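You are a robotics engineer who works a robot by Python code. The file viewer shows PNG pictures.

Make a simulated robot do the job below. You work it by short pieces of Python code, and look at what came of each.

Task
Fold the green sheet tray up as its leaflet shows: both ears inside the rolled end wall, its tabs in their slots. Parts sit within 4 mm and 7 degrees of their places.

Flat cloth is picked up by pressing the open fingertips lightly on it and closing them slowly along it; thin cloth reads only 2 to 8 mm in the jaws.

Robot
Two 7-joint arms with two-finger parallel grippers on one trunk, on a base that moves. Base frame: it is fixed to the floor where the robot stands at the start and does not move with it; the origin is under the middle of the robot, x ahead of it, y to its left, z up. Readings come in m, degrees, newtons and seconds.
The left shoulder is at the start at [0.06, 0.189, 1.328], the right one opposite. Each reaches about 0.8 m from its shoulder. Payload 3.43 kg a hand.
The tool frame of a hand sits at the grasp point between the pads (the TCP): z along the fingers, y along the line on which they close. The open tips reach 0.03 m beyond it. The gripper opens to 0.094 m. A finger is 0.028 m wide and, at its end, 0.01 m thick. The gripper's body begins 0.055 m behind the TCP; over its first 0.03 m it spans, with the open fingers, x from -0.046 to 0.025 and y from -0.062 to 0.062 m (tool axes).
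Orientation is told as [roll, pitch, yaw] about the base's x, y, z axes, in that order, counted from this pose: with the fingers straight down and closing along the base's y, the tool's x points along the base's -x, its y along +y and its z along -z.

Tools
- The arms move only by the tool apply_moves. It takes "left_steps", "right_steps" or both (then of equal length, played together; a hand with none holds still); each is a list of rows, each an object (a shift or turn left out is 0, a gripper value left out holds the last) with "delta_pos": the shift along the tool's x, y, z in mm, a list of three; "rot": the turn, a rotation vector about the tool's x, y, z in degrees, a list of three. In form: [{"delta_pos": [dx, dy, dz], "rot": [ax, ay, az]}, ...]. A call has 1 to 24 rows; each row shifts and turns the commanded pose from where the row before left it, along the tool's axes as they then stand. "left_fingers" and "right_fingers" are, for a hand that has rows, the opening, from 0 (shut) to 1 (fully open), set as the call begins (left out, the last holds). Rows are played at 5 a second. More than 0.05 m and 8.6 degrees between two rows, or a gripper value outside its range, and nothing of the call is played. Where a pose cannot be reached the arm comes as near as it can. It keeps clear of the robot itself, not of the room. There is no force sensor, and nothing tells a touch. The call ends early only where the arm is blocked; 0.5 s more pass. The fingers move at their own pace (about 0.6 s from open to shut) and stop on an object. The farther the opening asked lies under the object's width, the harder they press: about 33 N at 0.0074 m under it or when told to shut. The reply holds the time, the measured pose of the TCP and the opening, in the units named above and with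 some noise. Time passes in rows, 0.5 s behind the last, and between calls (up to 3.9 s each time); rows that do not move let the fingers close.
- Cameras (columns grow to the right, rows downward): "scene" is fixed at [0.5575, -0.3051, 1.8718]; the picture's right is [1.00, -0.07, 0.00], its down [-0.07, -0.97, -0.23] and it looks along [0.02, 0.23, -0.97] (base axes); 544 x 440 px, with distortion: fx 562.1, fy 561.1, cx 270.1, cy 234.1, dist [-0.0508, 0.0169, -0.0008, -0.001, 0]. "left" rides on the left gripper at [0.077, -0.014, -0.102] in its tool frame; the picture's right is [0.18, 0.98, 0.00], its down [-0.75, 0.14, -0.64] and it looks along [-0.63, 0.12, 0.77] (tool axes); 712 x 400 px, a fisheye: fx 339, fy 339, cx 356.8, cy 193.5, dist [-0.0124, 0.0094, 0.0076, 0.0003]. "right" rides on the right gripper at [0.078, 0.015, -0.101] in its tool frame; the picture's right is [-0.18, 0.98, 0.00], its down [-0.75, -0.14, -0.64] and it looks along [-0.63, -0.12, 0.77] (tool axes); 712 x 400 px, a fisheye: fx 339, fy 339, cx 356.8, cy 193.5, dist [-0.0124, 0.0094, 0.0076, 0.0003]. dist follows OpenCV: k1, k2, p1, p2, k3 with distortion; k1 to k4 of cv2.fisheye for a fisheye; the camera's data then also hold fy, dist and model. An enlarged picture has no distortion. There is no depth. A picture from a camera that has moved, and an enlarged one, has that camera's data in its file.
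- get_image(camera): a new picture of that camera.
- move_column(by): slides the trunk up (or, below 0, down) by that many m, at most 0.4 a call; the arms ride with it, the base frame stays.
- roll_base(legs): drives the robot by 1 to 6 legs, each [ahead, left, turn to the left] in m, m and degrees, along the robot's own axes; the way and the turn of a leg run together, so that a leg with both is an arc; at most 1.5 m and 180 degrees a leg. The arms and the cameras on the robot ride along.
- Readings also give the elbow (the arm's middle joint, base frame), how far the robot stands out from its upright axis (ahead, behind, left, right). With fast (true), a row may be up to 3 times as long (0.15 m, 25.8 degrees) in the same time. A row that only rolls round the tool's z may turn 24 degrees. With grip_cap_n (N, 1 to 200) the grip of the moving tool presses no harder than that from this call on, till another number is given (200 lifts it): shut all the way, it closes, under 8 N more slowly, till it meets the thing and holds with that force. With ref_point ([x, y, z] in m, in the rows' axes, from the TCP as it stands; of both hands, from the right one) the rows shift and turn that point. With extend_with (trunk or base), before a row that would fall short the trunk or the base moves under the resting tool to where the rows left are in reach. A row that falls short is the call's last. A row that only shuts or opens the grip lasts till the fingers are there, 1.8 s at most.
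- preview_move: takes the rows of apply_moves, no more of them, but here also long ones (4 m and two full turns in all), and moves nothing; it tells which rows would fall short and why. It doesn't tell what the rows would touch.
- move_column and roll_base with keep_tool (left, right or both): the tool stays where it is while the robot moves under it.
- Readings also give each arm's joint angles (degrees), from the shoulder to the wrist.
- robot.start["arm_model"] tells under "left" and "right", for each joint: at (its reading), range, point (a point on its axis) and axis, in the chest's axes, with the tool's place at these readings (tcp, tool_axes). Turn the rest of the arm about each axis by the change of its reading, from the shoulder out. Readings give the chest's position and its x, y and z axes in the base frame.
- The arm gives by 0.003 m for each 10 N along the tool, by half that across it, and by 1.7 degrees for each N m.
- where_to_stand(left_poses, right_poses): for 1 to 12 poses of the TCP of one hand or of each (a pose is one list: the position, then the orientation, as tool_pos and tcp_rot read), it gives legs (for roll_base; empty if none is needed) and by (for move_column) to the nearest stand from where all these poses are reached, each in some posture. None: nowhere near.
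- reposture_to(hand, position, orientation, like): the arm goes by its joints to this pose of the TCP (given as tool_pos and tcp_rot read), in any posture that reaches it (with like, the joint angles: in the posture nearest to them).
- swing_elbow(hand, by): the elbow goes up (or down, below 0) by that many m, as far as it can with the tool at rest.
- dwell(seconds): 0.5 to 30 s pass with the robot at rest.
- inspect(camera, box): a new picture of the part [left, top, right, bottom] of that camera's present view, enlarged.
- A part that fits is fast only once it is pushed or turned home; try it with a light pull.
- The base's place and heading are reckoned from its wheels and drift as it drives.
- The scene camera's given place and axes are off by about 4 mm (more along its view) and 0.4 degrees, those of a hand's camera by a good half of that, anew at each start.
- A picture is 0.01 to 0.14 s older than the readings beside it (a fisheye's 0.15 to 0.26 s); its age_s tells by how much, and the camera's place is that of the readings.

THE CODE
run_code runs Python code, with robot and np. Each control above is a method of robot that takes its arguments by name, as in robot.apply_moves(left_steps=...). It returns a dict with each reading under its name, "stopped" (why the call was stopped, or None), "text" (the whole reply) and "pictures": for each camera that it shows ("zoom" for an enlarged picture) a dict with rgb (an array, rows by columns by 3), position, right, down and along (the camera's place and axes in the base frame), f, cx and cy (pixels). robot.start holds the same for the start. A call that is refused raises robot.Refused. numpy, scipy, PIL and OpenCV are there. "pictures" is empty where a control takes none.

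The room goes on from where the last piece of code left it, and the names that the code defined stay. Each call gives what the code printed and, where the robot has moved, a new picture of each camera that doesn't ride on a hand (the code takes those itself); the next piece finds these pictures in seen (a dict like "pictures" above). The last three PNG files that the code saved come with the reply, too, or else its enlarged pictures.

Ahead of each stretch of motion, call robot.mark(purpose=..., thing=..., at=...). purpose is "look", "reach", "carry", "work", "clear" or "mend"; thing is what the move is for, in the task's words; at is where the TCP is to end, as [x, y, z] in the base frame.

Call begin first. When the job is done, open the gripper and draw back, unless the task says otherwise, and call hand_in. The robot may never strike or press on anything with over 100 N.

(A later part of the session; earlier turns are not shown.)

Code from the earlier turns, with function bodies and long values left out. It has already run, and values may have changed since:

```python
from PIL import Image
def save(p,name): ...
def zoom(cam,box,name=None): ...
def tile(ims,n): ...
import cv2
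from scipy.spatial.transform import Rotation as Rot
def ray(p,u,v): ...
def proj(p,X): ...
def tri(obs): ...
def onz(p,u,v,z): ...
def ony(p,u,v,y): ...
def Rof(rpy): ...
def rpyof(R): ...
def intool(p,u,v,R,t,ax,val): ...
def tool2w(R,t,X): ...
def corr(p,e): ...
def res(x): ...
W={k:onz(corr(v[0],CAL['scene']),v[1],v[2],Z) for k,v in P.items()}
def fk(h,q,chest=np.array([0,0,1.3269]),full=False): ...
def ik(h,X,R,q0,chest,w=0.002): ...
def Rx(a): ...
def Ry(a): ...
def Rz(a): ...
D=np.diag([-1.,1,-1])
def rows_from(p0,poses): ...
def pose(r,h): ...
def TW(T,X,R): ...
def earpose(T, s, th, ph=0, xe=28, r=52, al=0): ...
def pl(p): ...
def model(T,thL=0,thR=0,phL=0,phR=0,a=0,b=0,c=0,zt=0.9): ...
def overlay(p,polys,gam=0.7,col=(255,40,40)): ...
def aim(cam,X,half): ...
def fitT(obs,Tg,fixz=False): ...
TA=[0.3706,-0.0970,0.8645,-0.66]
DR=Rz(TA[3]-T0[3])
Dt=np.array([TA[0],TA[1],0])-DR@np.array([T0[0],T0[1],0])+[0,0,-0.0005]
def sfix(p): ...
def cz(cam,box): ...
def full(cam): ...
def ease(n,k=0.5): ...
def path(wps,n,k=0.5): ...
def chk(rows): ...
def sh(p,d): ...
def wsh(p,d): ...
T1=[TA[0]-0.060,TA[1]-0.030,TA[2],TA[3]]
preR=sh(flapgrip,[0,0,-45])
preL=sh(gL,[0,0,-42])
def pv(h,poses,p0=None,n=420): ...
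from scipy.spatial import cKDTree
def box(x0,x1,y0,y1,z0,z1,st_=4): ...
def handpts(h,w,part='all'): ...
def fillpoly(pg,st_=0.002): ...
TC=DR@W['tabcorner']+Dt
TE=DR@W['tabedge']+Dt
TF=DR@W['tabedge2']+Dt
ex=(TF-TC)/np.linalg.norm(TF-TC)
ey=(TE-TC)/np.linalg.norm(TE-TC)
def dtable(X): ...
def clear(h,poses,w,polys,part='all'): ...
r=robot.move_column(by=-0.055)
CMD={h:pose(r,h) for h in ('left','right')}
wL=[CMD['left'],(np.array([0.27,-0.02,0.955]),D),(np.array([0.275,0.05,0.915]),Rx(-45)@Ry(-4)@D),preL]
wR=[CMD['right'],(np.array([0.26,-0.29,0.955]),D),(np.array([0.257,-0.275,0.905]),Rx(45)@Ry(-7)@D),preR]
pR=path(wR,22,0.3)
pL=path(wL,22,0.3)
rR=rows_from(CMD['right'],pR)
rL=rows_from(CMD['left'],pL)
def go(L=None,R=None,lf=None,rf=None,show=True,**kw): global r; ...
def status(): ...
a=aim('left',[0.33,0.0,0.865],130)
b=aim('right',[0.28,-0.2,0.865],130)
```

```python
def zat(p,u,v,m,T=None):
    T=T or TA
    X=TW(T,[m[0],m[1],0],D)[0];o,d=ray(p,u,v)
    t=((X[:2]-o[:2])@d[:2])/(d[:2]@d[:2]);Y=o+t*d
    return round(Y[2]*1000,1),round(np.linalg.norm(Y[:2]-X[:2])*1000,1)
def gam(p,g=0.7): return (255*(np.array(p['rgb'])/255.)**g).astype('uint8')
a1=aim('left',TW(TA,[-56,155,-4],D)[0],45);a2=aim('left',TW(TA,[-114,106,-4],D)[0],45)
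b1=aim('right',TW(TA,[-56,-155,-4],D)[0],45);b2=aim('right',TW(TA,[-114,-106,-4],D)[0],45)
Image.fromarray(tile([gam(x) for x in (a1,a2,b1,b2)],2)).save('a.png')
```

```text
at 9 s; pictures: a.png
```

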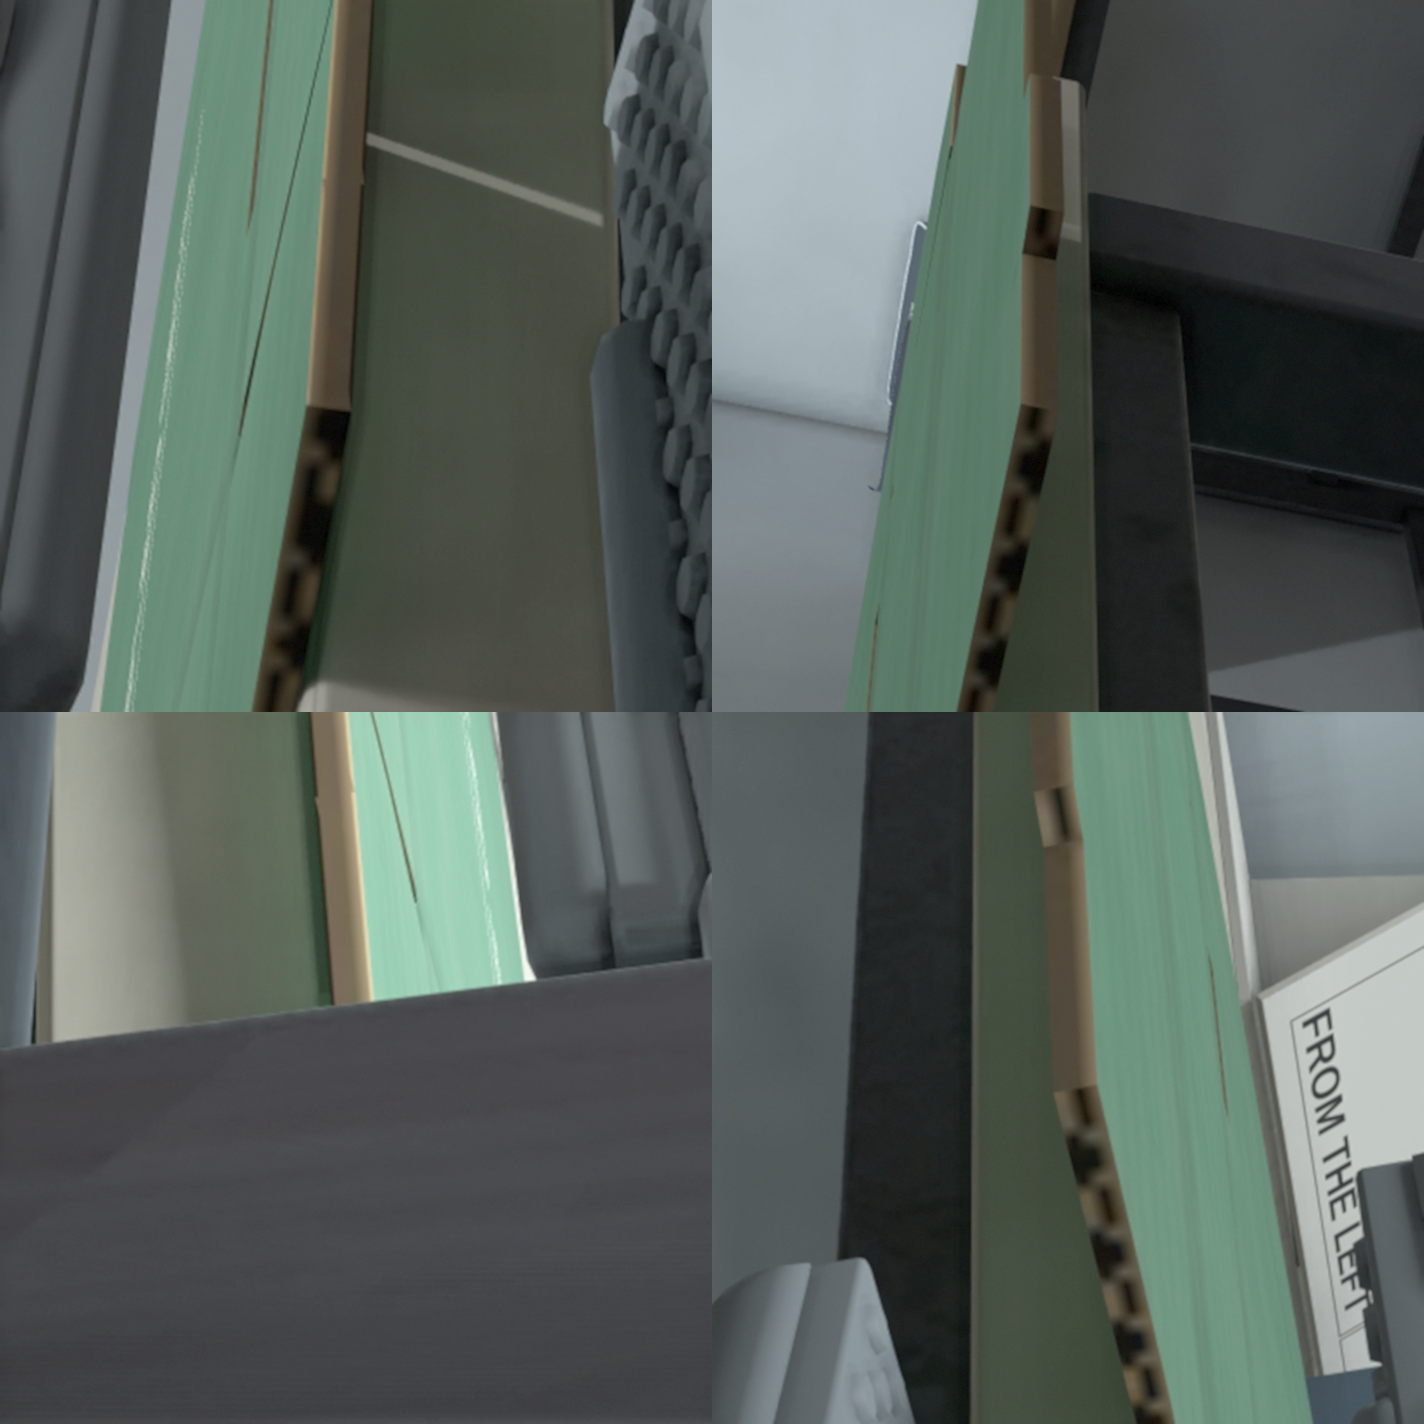

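```python
print('L ear',zat(a1,306,405,[-56,155]),zat(a1,350,411,[-56,155]))
print('L ear root',zat(a1,240,437,[3,115]))
print('L flap',zat(a2,1020-712,404,[-114.2,106.1]),zat(a2,1054-712,408,[-114.2,106.1]))
print('R flap',zat(b2,1097-712,1085-712,[-114.2,-106.1]),zat(b2,1055-712,1093-712,[-114.2,-106.1]))
print('R ear in',zat(b1,354,793-712,[-56,-115.5]),zat(b1,316,798-712,[-56,-115.5]))
print('R ear root',zat(b1,416,902-712,[3,-115]))
print('R slot',zat(b2,1227-712,1112-712,[9,-80.2]))
print('R ear far (left cam)',zat(a2,956-712,65,[-56,-155]))
print(a1['position'],b1['position'])
```

```text
L ear (np.float64(863.5), np.float64(3.1)) (np.float64(860.7), np.float64(3.1))
L ear root (np.float64(862.7), np.float64(0.5))
L flap (np.float64(863.2), np.float64(1.6)) (np.float64(860.6), np.float64(1.4))
R flap (np.float64(861.9), np.float64(0.2)) (np.float64(859.2), np.float64(0.2))
R ear in (np.float64(861.1), np.float64(16.0)) (np.float64(858.3), np.float64(16.0))
R ear root (np.float64(861.5), np.float64(4.3))
R slot (np.float64(865.8), np.float64(78.2))
R ear far (left cam) (np.float64(861.9), np.float64(1.1))
[0.1925 0.169  0.878 ] [ 0.1599 -0.325   0.8759]
at 9 s; pictures: none, as the robot has not moved
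```

```python
TA[2]=0.861;T1[2]=0.861
def lin(p0,p1,n,k=0.5): return path([p0,p1],n,k)
flapgrip=TW(TA,[-97,-107,0],Rz(-15)@Rx(90)@D)
tg=wsh(flapgrip,[0,0,0.6])
robot.mark(purpose='reach',thing='end flap of the green sheet tray',at=list(tg[0]))
go(R=lin(CMD['right'],tg,4))
b=aim('right',tg[0],70)
go(R=[tg],rf=0.0,grip_cap_n=15)
b2=aim('right',tg[0],70)
Image.fromarray(tile([gam(b),gam(b2)],2)).save('a.png')
```

```text
left [0.2807 0.0799 0.8633] [-90.1, 0.1, 7.3] err mm [-0.4  0.4 -1.2] deg [-0.1  0.1 -0. ] w 0.0284 [43.4, 109.1, 0.3, 70.8, -126.1, -90.0, 89.9] elb [0.2292, 0.2581, 1.138]
right [ 0.2733 -0.2021  0.8634] [89.9, 0.0, -15.9] err mm [0.9 0.8 1.8] deg [-0.1  0.  -0.2] w 0.028 [23.4, 102.8, 16.8, 81.0, -97.1, -87.3, 69.5] elb [0.2713, -0.4232, 1.1308]
t 10.4 chest [-0.0397, -0.1261, 1.2721]
left [0.2807 0.0798 0.8633] [-90.1, 0.1, 7.3] err mm [-0.4  0.3 -1.2] deg [-0.1  0.1 -0. ] w 0.0284 [43.4, 109.0, 0.3, 70.8, -126.1, -90.0, 89.9] elb [0.2292, 0.2581, 1.138]
right [ 0.2714 -0.2034  0.8621] [89.8, 0.1, -15.8] err mm [-1.  -0.5  0.5] deg [-0.2  0.2 -0.1] w 0.0063 [23.5, 102.7, 16.9, 81.1, -97.1, -87.2, 69.6] elb [0.2721, -0.4249, 1.1297]
t 12.0 chest [-0.0397, -0.1261, 1.2721]
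at 12 s; pictures: scene, a.png
```

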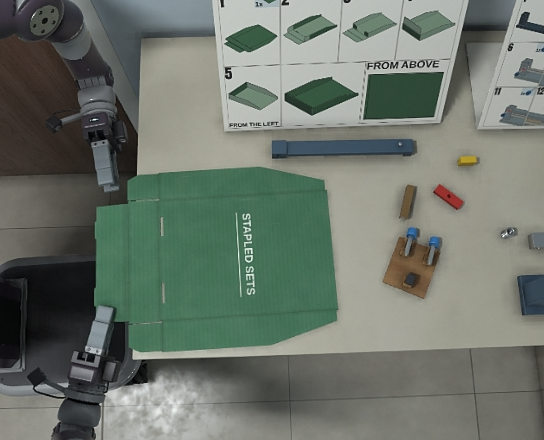

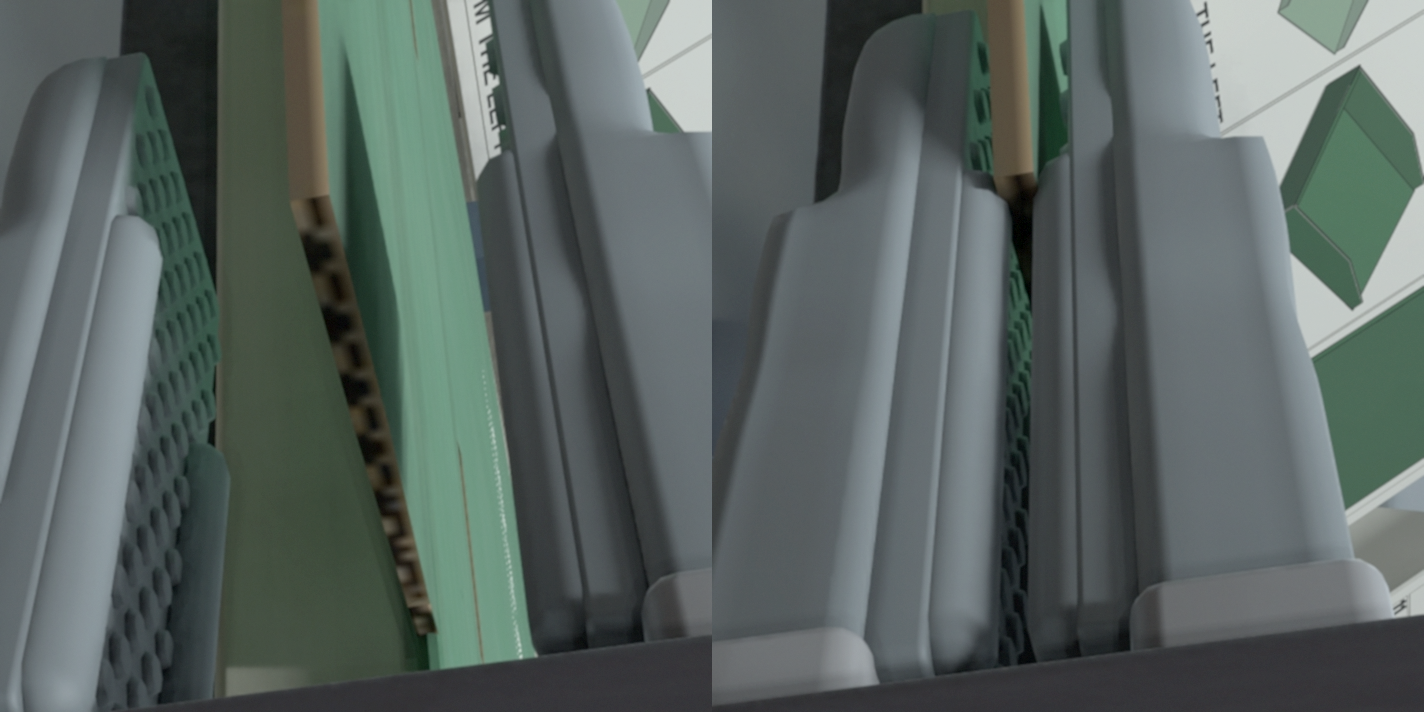

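```python
r=robot.dwell(seconds=0.5);status()
b2=aim('right',tg[0],70);s1=aim('scene',tg[0],45)
Image.fromarray(tile([gam(b2),overlay(s1,model(TA,zt=1.4))],2)).save('a.png')
```

```text
left [0.2807 0.0798 0.8633] [-90.1, 0.1, 7.3] err mm [-0.4  0.3 -1.2] deg [-0.1  0.1 -0. ] w 0.0284 [43.4, 109.0, 0.3, 70.8, -126.1, -90.0, 89.9] elb [0.2292, 0.2581, 1.138]
right [ 0.2714 -0.2034  0.8621] [89.8, 0.2, -15.8] err mm [-1.  -0.5  0.5] deg [-0.1  0.2 -0.1] w 0.0063 [23.5, 102.7, 16.9, 81.1, -97.1, -87.2, 69.6] elb [0.2721, -0.4249, 1.1297]
t 12.5 chest [-0.0397, -0.1261, 1.2721]
at 13 s; pictures: scene, a.png
```

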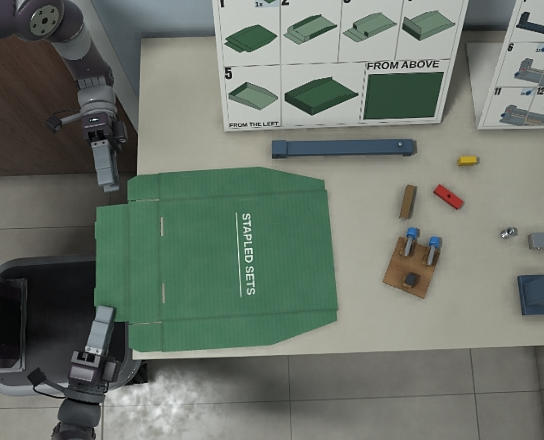

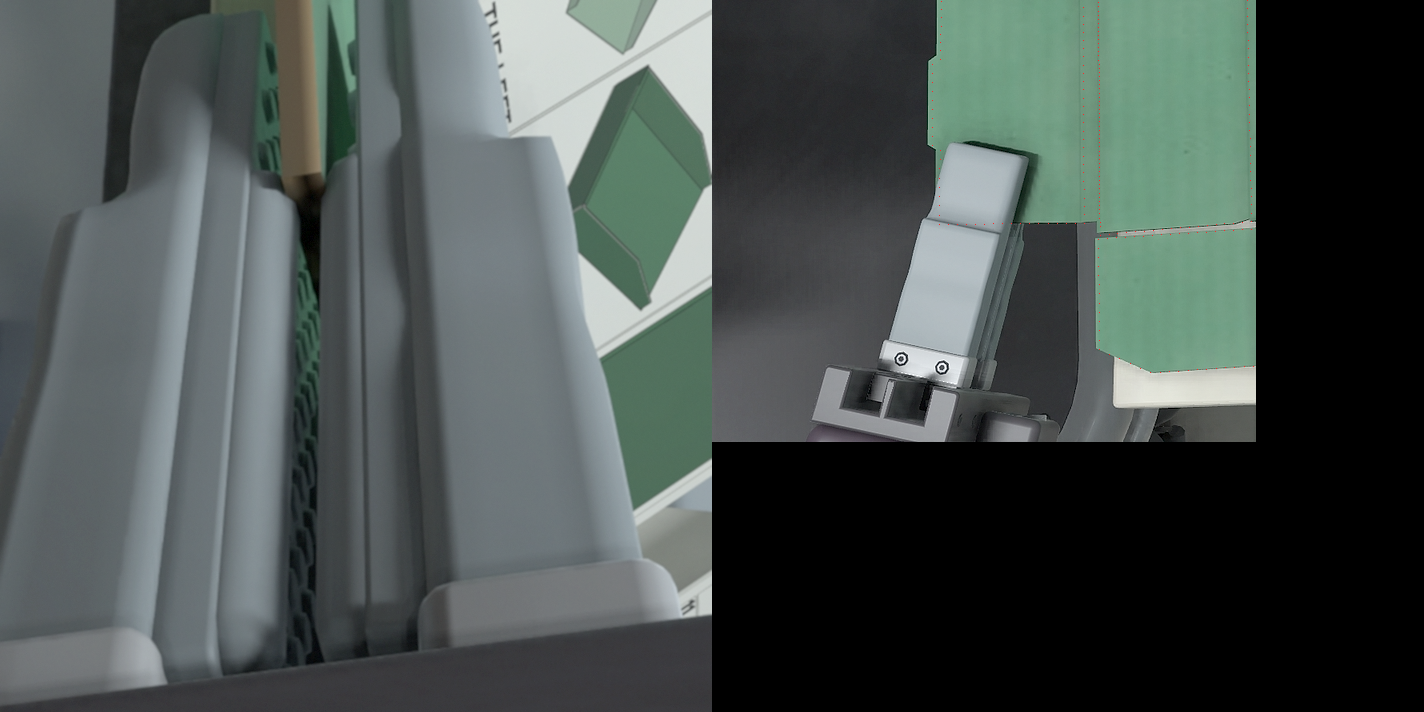

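```python
tg2=wsh(tg,[-60,-30,0])
robot.mark(purpose='carry',thing='green sheet tray',at=list(tg2[0]))
go(R=lin(CMD['right'],tg2,7,0.8))
def up(im,k=2): return cv2.resize(im,None,fx=k,fy=k,interpolation=cv2.INTER_CUBIC)
def ov2(p,polys,k=2,g=0.7):
    q=dict(p);q['rgb']=up(np.array(p['rgb']),k);q['f']=p['f']*k;q['cx']=(p['cx']+.5)*k-.5;q['cy']=(p['cy']+.5)*k-.5
    return overlay(q,polys,g)
s1=aim('scene',TW(T1,[-30,130,0],D)[0],48);s2=aim('scene',TW(T1,[-30,-130,0],D)[0],48);s3=aim('scene',TW(T1,[290,110,0],D)[0],48);s4=aim('scene',TW(T1,[290,-110,0],D)[0],48)
Image.fromarray(tile([gam(x) for x in (s1,s3,s2,s4)],2)).save('a.png')
```

```text
left [0.2807 0.0797 0.8634] [-90.1, 0.1, 7.3] err mm [-0.4  0.2 -1.1] deg [-0.1  0.1 -0. ] w 0.0284 [43.3, 109.1, 0.3, 70.7, -126.0, -90.0, 89.9] elb [0.2292, 0.2581, 1.138]
right [ 0.212  -0.2328  0.8619] [89.8, 0.1, -15.8] err mm [-0.4  0.1  0.3] deg [-0.2  0.2 -0.1] w 0.0063 [40.2, 103.1, 20.1, 83.5, -111.9, -79.2, 65.5] elb [0.2224, -0.4887, 1.121]
t 14.3 chest [-0.04, -0.1264, 1.2721]
at 14 s; pictures: scene, a.png
```

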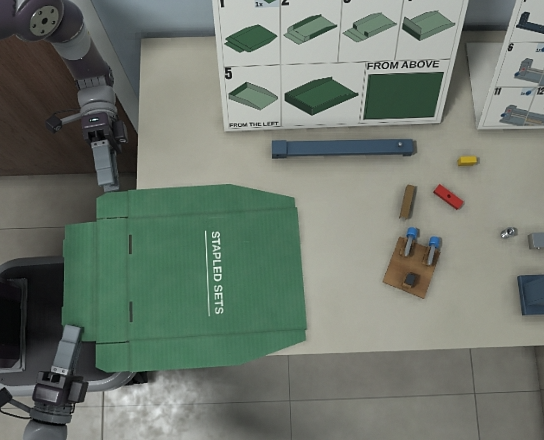

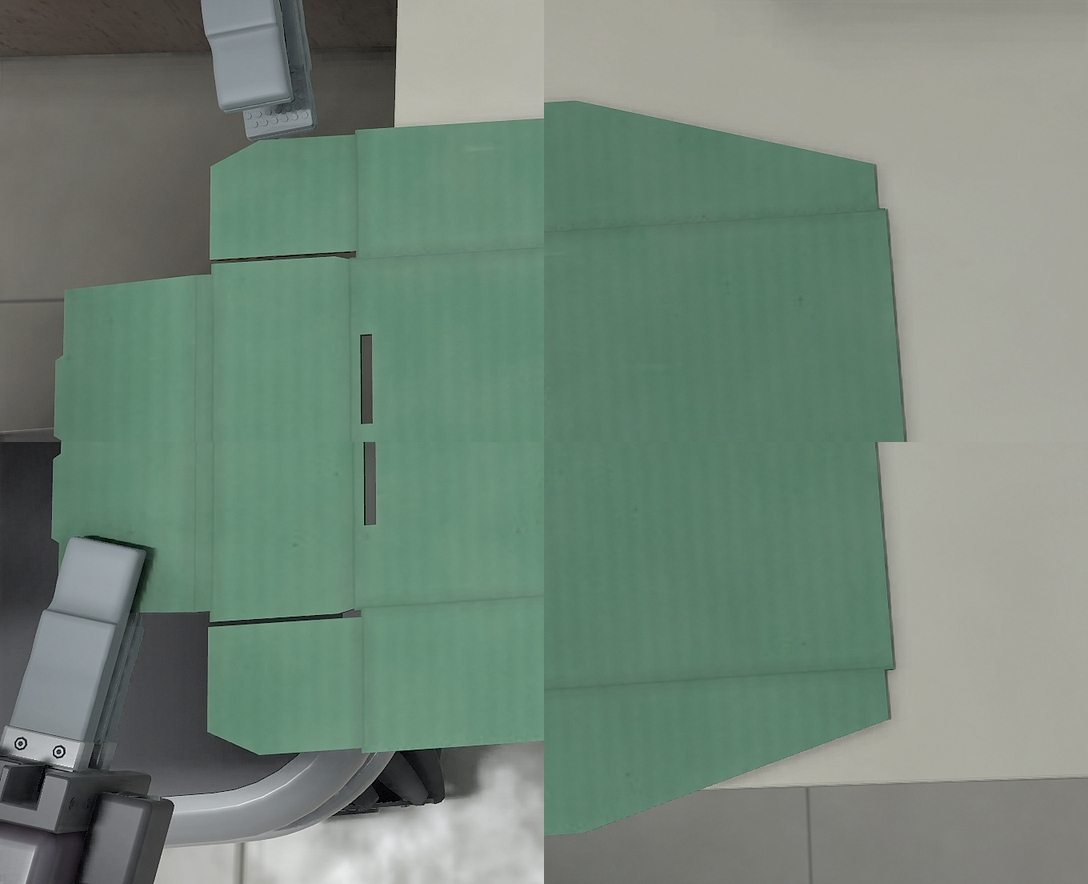

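```python
zt=0.8624
Wn={'wallL':onz(s1,349,258,zt),'wallR':onz(s2,355,609-442,zt),'farL':onz(s3,887-544,209,zt),'farR':onz(s4,893-544,669-442,zt),
'sideL':onz(s1,355,130,zt),'sideR':onz(s2,362,752-442,zt),'earL':onz(s1,211,166,zt),'earR':onz(s2,208,731-442,zt),'slotLo':onz(s1,361,335,zt),'slotRo':onz(s2,366,524-442,zt),'flapL':onz(s1,65,290,zt),'kinkL':onz(s3,578-544,100,zt),'kinkR':onz(s4,588-544,831-442,zt)}
for k,v in Wn.items(): print(k,v*1000)
def fingerpolys(h,rr_=None,w=None):
    rr_=rr_ or r;X,R=pose(rr_,h);g=(w or rr_[h+'_gripper_width']*1000)/2;out=[]
    for s in (1,-1):
        out.append(np.array([[14.2,s*(g+2),30],[-14.2,s*(g+2),30],[-14.2,s*(g+2),-20],[14.2,s*(g+2),-20]])/1000@R.T+X)
    return out
f1=aim('scene',pose(r,'left')[0]+[0.005,-0.03,0],30);f2=aim('scene',pose(r,'right')[0]+[0.005,0.02,0],30)
Image.fromarray(tile([ov2(f1,fingerpolys('left')),ov2(f2,fingerpolys('right'))],2)).save('a.png')
```

```text
wallL [312.2603 -13.6485 862.4   ]
wallR [ 310.307  -239.0767  862.4   ]
farL [630.9389 -17.5286 862.4   ]
farR [ 627.598  -243.6237  862.4   ]
sideL [315.6361  40.7978 862.4   ]
sideR [ 312.0563 -293.4444  862.4   ]
earL [256.5708  29.8247 862.4   ]
earR [ 253.0803 -280.997   862.4   ]
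slotLo [316.5408 -46.2476 862.4   ]
slotRo [ 315.177  -206.5385  862.4   ]
flapL [197.4563 -18.264  862.4   ]
kinkL [508.5693  38.6405 862.4   ]
kinkR [ 505.7357 -295.5318  862.4   ]
at 14 s; pictures: none, as the robot has not moved
```

View /workdir/runs/start0/a.png

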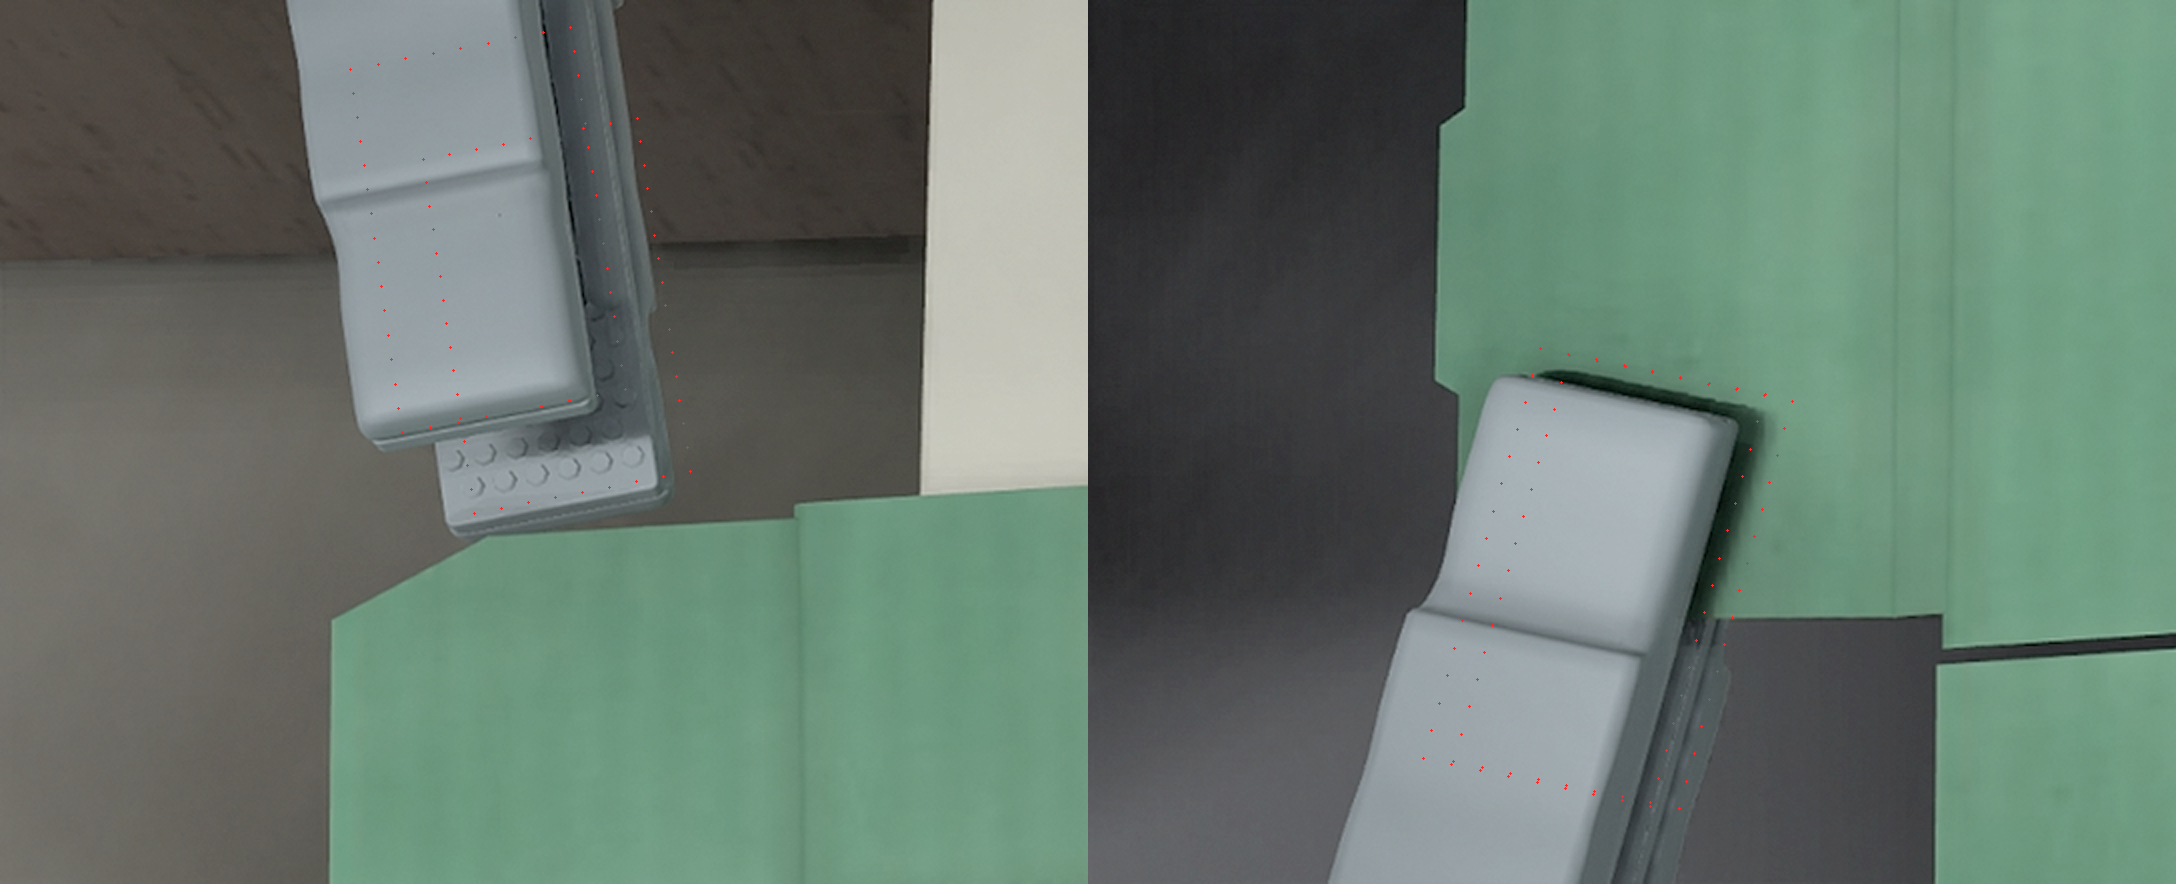

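```python
Dt=Dt+np.array([0.0036,0.0026,0])
T2=[0.3148,-0.1238,0.861,-0.7]
TC=TC+[0.0036,0.0026,0];TE=TE+[0.0036,0.0026,0]
a=aim('left',TW(T2,[-50,140,0],D)[0],100);b=aim('right',TW(T2,[-56,-135,0],D)[0],100)
Image.fromarray(tile([overlay(a,model(T2,zt=1.4)),overlay(b,model(T2,zt=1.4))],2)).save('b.png')
for nm,p,ms in (('L',a,([-56,155],[-37.5,164.6],[-56,115.3],[-114.2,106.1])),('R',b,([-56,-115.3],[-56,-155],[-55.5,-109.2]))):
    for m in ms: print(nm,m,proj(p,TW(T2,m+[1.4],D)[0])[0].round(0))
```

```text
L [-56, 155] [348. 314.]
L [-37.5, 164.6] [322. 462.]
L [-56, 115.3] [348. 197.]
L [-114.2, 106.1] [ 441. -280.]
R [-56, -115.3] [343. 194.]
R [-56, -155] [367. 458.]
R [-55.5, -109.2] [340. 161.]
at 14 s; pictures: b.png
```

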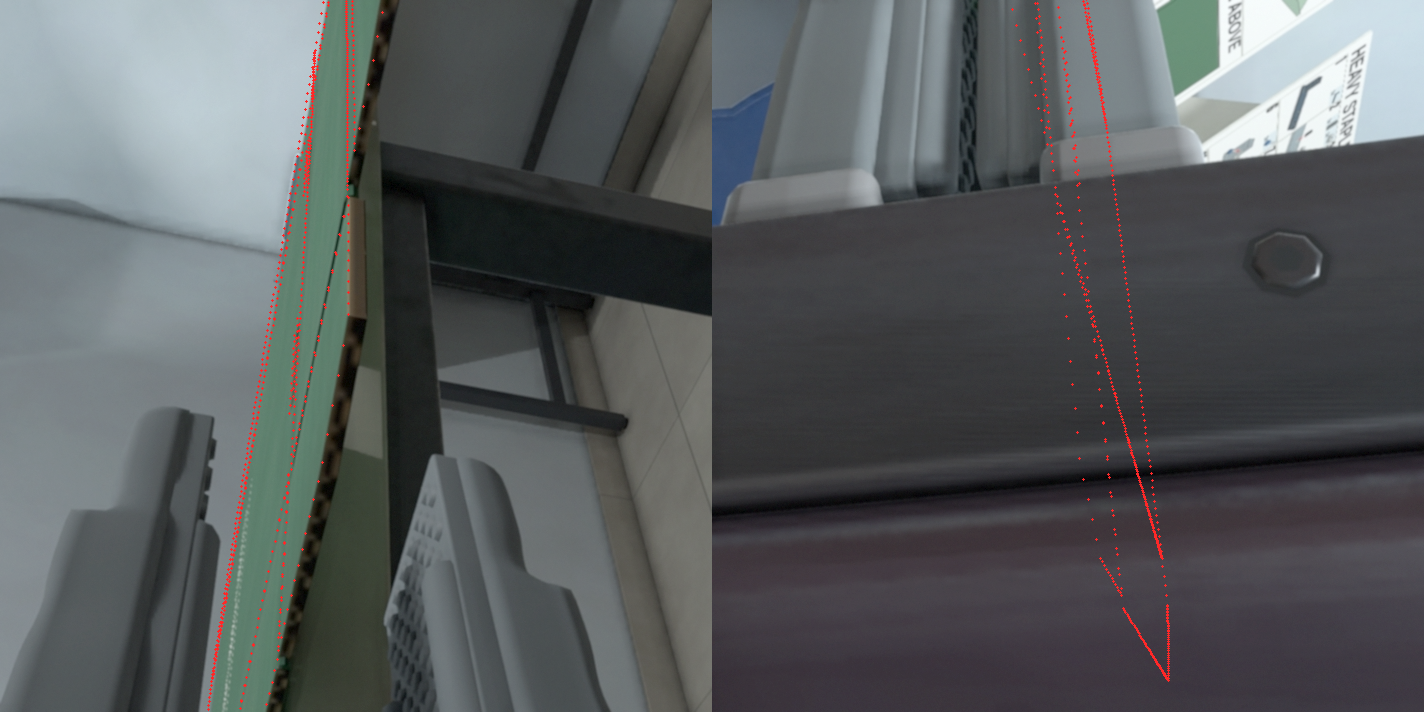

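```python
EP=lambda s,th,ph=0,T=None: earpose(T or T2,s,th,ph,xe=29,r=50,al=8)
gL=EP(1,0);gR=EP(-1,0)
mid=(np.array([0.240,-0.277,0.8612]),Rz(-12)@Rx(90)@D)
n=7
pR=[CMD['right']]+path([CMD['right'],mid,gR],n,0.6);pL=lin(CMD['left'],wsh(gL,[0,0,0.8]),n+1,0.6)
print(clear('right',pR,20,model(T2)));print(clear('right',pR,20,model(T2),'body'));print(clear('left',pL,28,model(T2)))
robot.mark(purpose='reach',thing='both ears of the green sheet tray',at=list(gR[0]))
go(pL,pR,rf=0.25)
a=aim('left',gL[0],80);b=aim('right',gR[0],80)
Image.fromarray(tile([overlay(a,model(T2,zt=1.4)),overlay(b,model(T2,zt=1.4))],2)).save('b.png')
```

```text
[[10. 10.  9. 11.  9.  9.  9.  9.]
 [85. 86. 81. 71. 58. 43. 28. 18.]]
[[25. 31. 40. 48. 52. 53. 52. 51.]
 [85. 86. 87. 87. 84. 81. 79. 77.]]
[[12. 12. 12. 13. 13. 14. 14. 14.]
 [22. 20. 18. 17. 15. 13. 12. 11.]]
left [0.2894 0.0385 0.8624] [-90.1, 0.1, 7.3] err mm [-1.4 -0.6  0.6] deg [-0.1  0.1  0. ] w 0.0284 [36.7, 108.0, 2.5, 73.5, -119.3, -88.1, 86.4] elb [0.2481, 0.2335, 1.1358]
right [ 0.2879 -0.2861  0.8627] [90.0, -0.1, -8.7] err mm [ 1.1 -0.   1.7] deg [-0.  -0.1  0. ] w 0.0231 [36.4, 104.3, 9.9, 71.3, -117.6, -87.4, 84.9] elb [0.2474, -0.4843, 1.1381]
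t 16.3 chest [-0.0394, -0.1265, 1.2721]
at 16 s; pictures: scene, b.png
```

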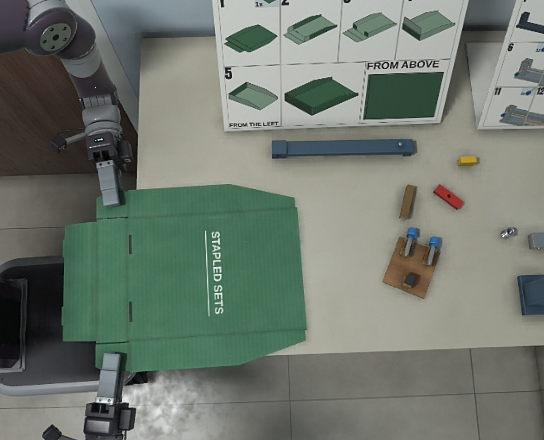

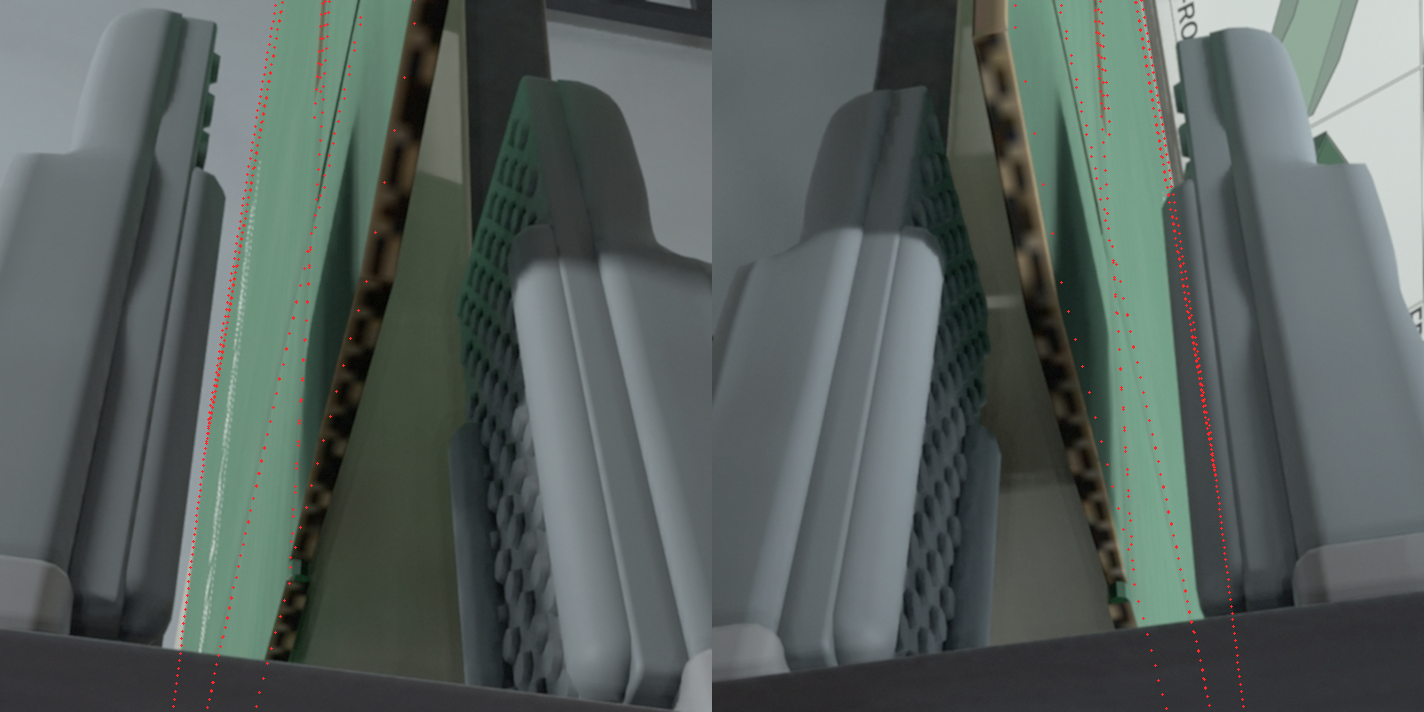

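```python
TL=[T2[0]+0.0005,T2[1],0.8605,T2[3]];TR=[T2[0]-0.0005,T2[1],0.8595,T2[3]]
robot.mark(purpose='work',thing='side walls of the green sheet tray',at=list(EP(1,50,0,TL)[0]))
go([EP(1,0,0,TL)],[EP(-1,0,0,TR)],0.0,0.0,grip_cap_n=25)
def lift(T,dz): return [T[0],T[1],T[2]+dz/1000,T[3]]
ths=50*ease(8,0.5)
pL=[EP(1,t,0,lift(TL,1.5*t/50)) for t in ths];pR=[EP(-1,t,0,lift(TR,1.5*t/50)) for t in ths]
go(pL,pR)
a=full('left');b=full('right')
pg=model(T2,50,50,zt=1.4)
a=aim('left',CMD['left'][0],130);b=aim('right',CMD['right'][0],130)
Image.fromarray(tile([overlay(a,pg),overlay(b,pg)],2)).save('b.png')
```

```text
left [0.2907 0.039  0.8607] [-90.1, 0.0, 7.3] err mm [-0.6 -0.1  0.2] deg [-0.1 -0.  -0. ] w 0.0065 [36.5, 108.4, 2.3, 72.9, -119.2, -88.4, 86.7] elb [0.2496, 0.2349, 1.1355]
right [ 0.2867 -0.2868  0.8615] [90.0, -0.1, -8.8] err mm [ 0.4 -0.7  2. ] deg [-0.  -0.1 -0.1] w 0.0064 [36.6, 104.6, 9.9, 71.0, -117.7, -87.4, 84.9] elb [0.2497, -0.4887, 1.1361]
t 17.4 chest [-0.0399, -0.1268, 1.2722]
left [0.29   0.0229 0.9006] [-40.1, -5.9, 5.0] err mm [-1.1  1.7  0.3] deg [0.2 0.2 0.6] w 0.0068 [20.8, 64.8, 17.9, 114.8, -78.1, -41.0, 53.8] elb [0.3056, 0.1681, 1.3256]
right [ 0.2873 -0.2712  0.9012] [40.2, -5.8, -6.7] err mm [ 0.8 -3.   1.9] deg [-0.   0.3 -0.8] w 0.0065 [19.9, 60.0, 27.1, 110.4, -76.1, -41.8, 54.2] elb [0.296, -0.4155, 1.3241]
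t 19.5 chest [-0.0394, -0.1267, 1.2721]
at 19 s; pictures: scene, b.png
```

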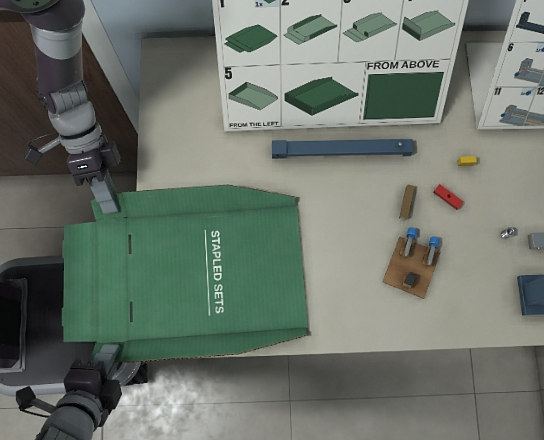

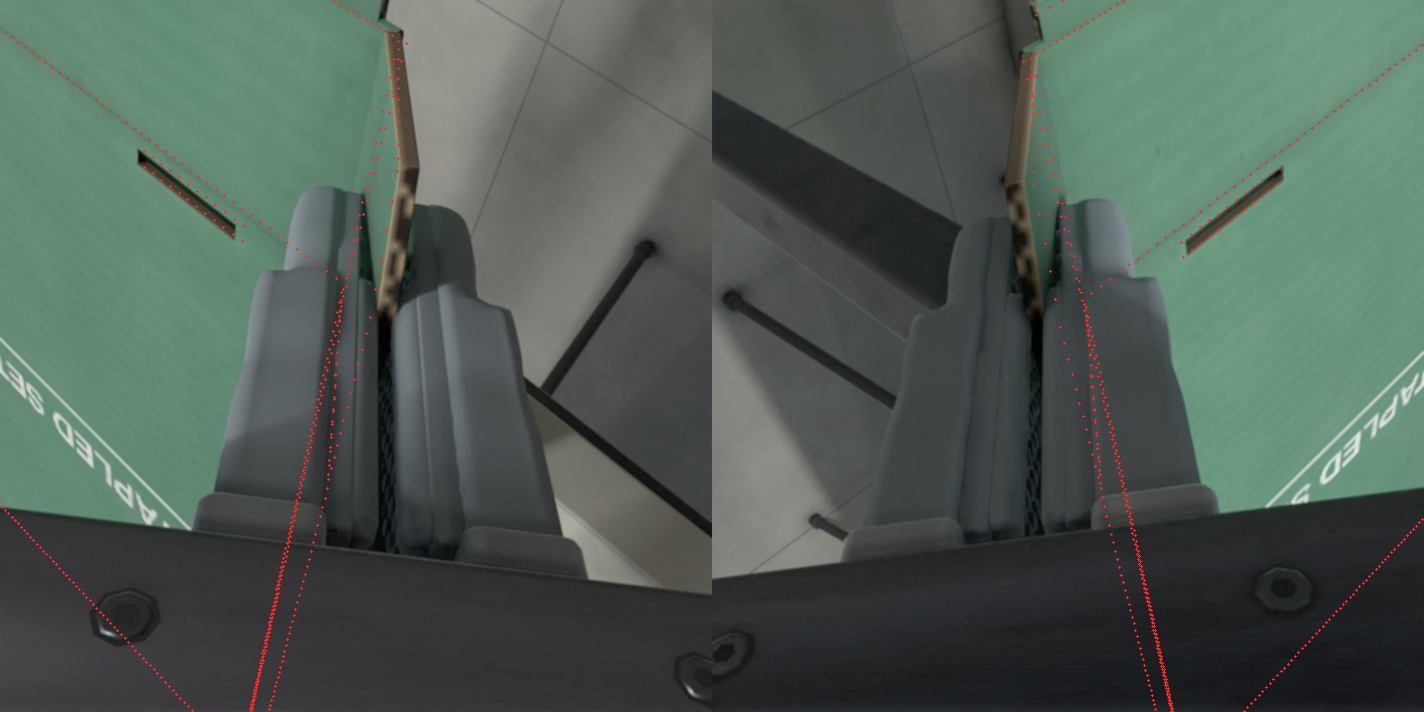

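```python
s=cz('scene',[55,170,325,375]);Image.fromarray(ov2(s,model(T2,48,48,zt=1.4),3)).save('a.png')
```

```text
at 19 s; pictures: a.png
```

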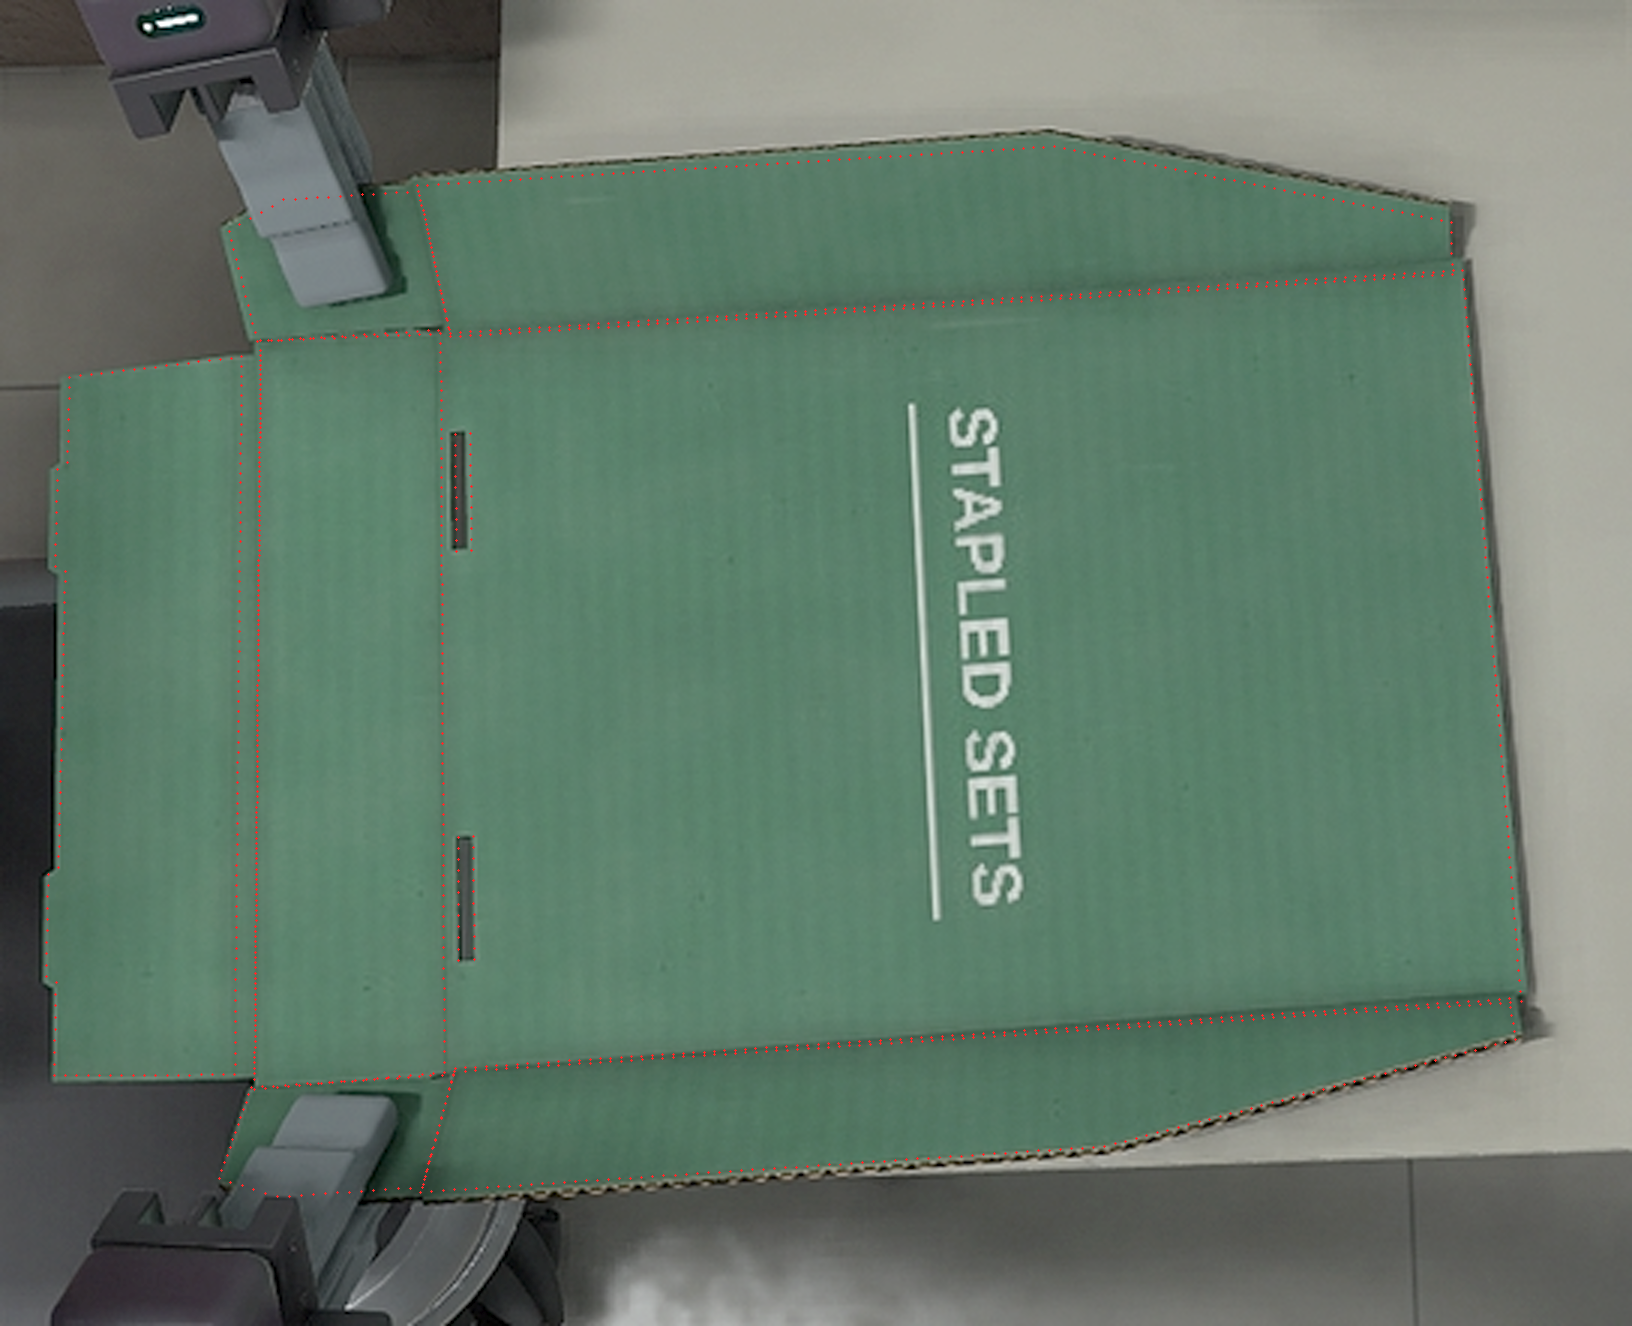

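```python
def wide(T,s,d): return [T[0],T[1]+s*d/1000,T[2],T[3]]
TL2=wide(lift(TL,1.5),1,0.8);TR2=wide(lift(TR,1.0),-1,1.2)
u=ease(10,0.4)
pL=[EP(1,50+62*k,0,TL2) for k in u];pR=[EP(-1,50+20*k,0,TR2) for k in u]
print(chk(rows_from(CMD['left'],pL)))
robot.mark(purpose='work',thing='side walls of the green sheet tray',at=list(pL[-1][0]))
go(pL,pR)
pg=model(T2,110,67,zt=1.4)
a=aim('left',CMD['left'][0],130);b=aim('right',CMD['right'][0],130)
Image.fromarray(tile([overlay(a,pg),overlay(b,pg)],2)).save('b.png')
```

```text
(np.float64(6.4), np.float64(7.4))
left [ 0.2888 -0.0289  0.9083] [22.3, -7.1, -3.6] err mm [-1.6 -0.1 -0.1] deg [0.1 0.3 0.1] w 0.0064 [-34.6, 63.8, 5.4, 120.7, 80.5, -22.9, -46.1] elb [0.2704, -0.108, 1.3701]
right [ 0.2861 -0.2573  0.9089] [20.4, -7.5, -3.9] err mm [-0.6 -2.9  1.4] deg [ 0.2  0.  -0.4] w 0.0064 [2.4, 47.3, 35.5, 113.5, -41.5, -31.3, 38.6] elb [0.2967, -0.3269, 1.3694]
t 21.8 chest [-0.0388, -0.1284, 1.2763]
at 22 s; pictures: scene, b.png
```

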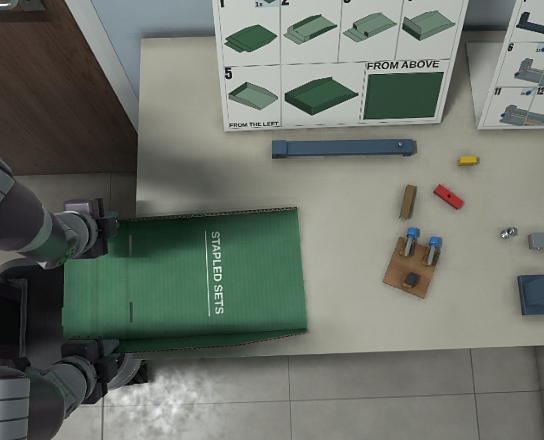

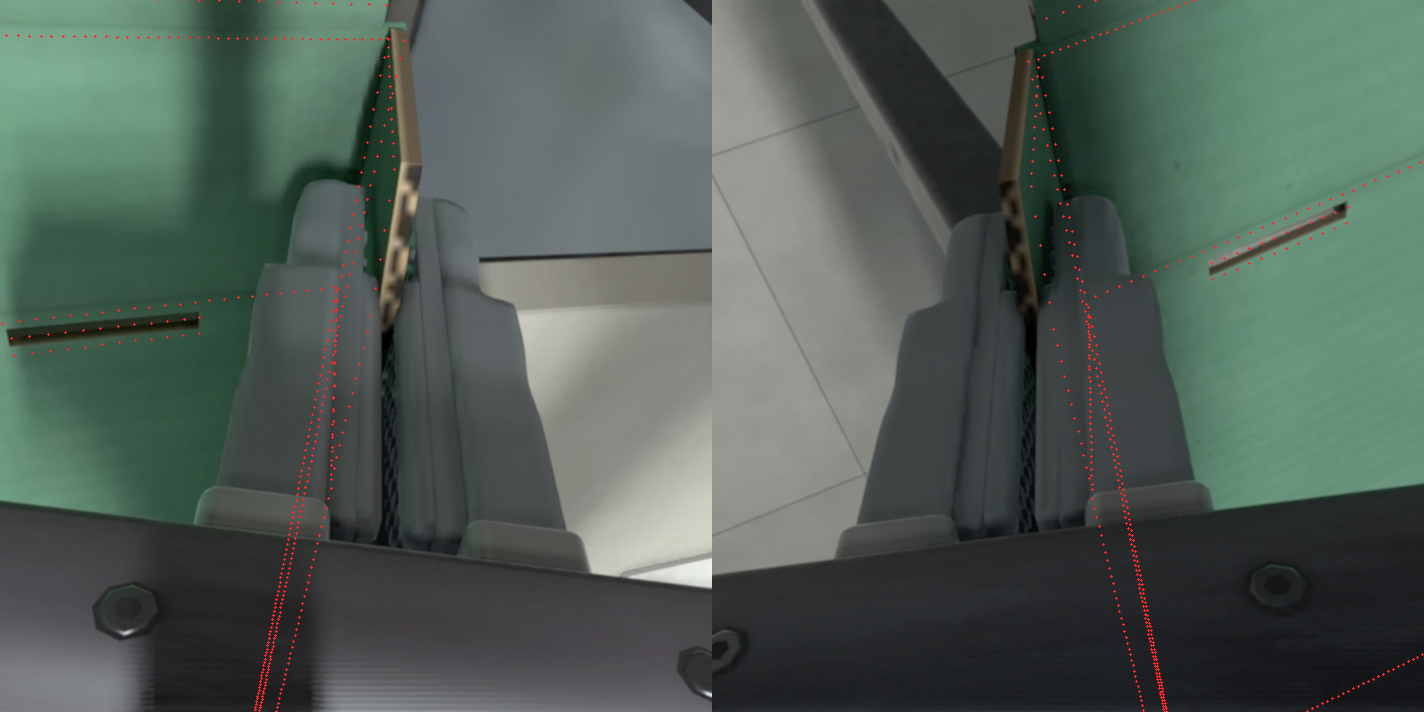

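```python
u=ease(5,0.4)
pL=[EP(1,112-22*k,0,TL2) for k in u]
robot.mark(purpose='work',thing='left side wall of the green sheet tray',at=list(pL[-1][0]))
go(pL,None,lf=0.36)
pg=model(T2,90,68,zt=1.4)
a=aim('left',CMD['left'][0],130);b=aim('right',TW(T2,[0,112,25],D)[0],70)
Image.fromarray(tile([overlay(a,pg),overlay(b,pg)],2)).save('b.png')
s=cz('scene',[55,170,325,375]);Image.fromarray(ov2(s,pg,3)).save('a.png')
```

```text
left [ 0.2904 -0.0097  0.9119] [0.3, -7.7, -0.6] err mm [-0.3  0.4 -0.1] deg [0.3 0.3 0.1] w 0.0338 [-16.8, 46.9, 30.1, 115.7, 7.1, -20.4, 9.5] elb [0.2876, -0.0188, 1.3875]
right [ 0.2869 -0.2553  0.9082] [20.6, -7.5, -3.6] err mm [ 0.2 -0.9  0.7] deg [ 0.4 -0.  -0.1] w 0.0065 [2.3, 47.7, 35.2, 113.4, -42.1, -31.3, 39.1] elb [0.2968, -0.3287, 1.3693]
t 23.2 chest [-0.0389, -0.1272, 1.2764]
at 23 s; pictures: scene, b.png, a.png
```

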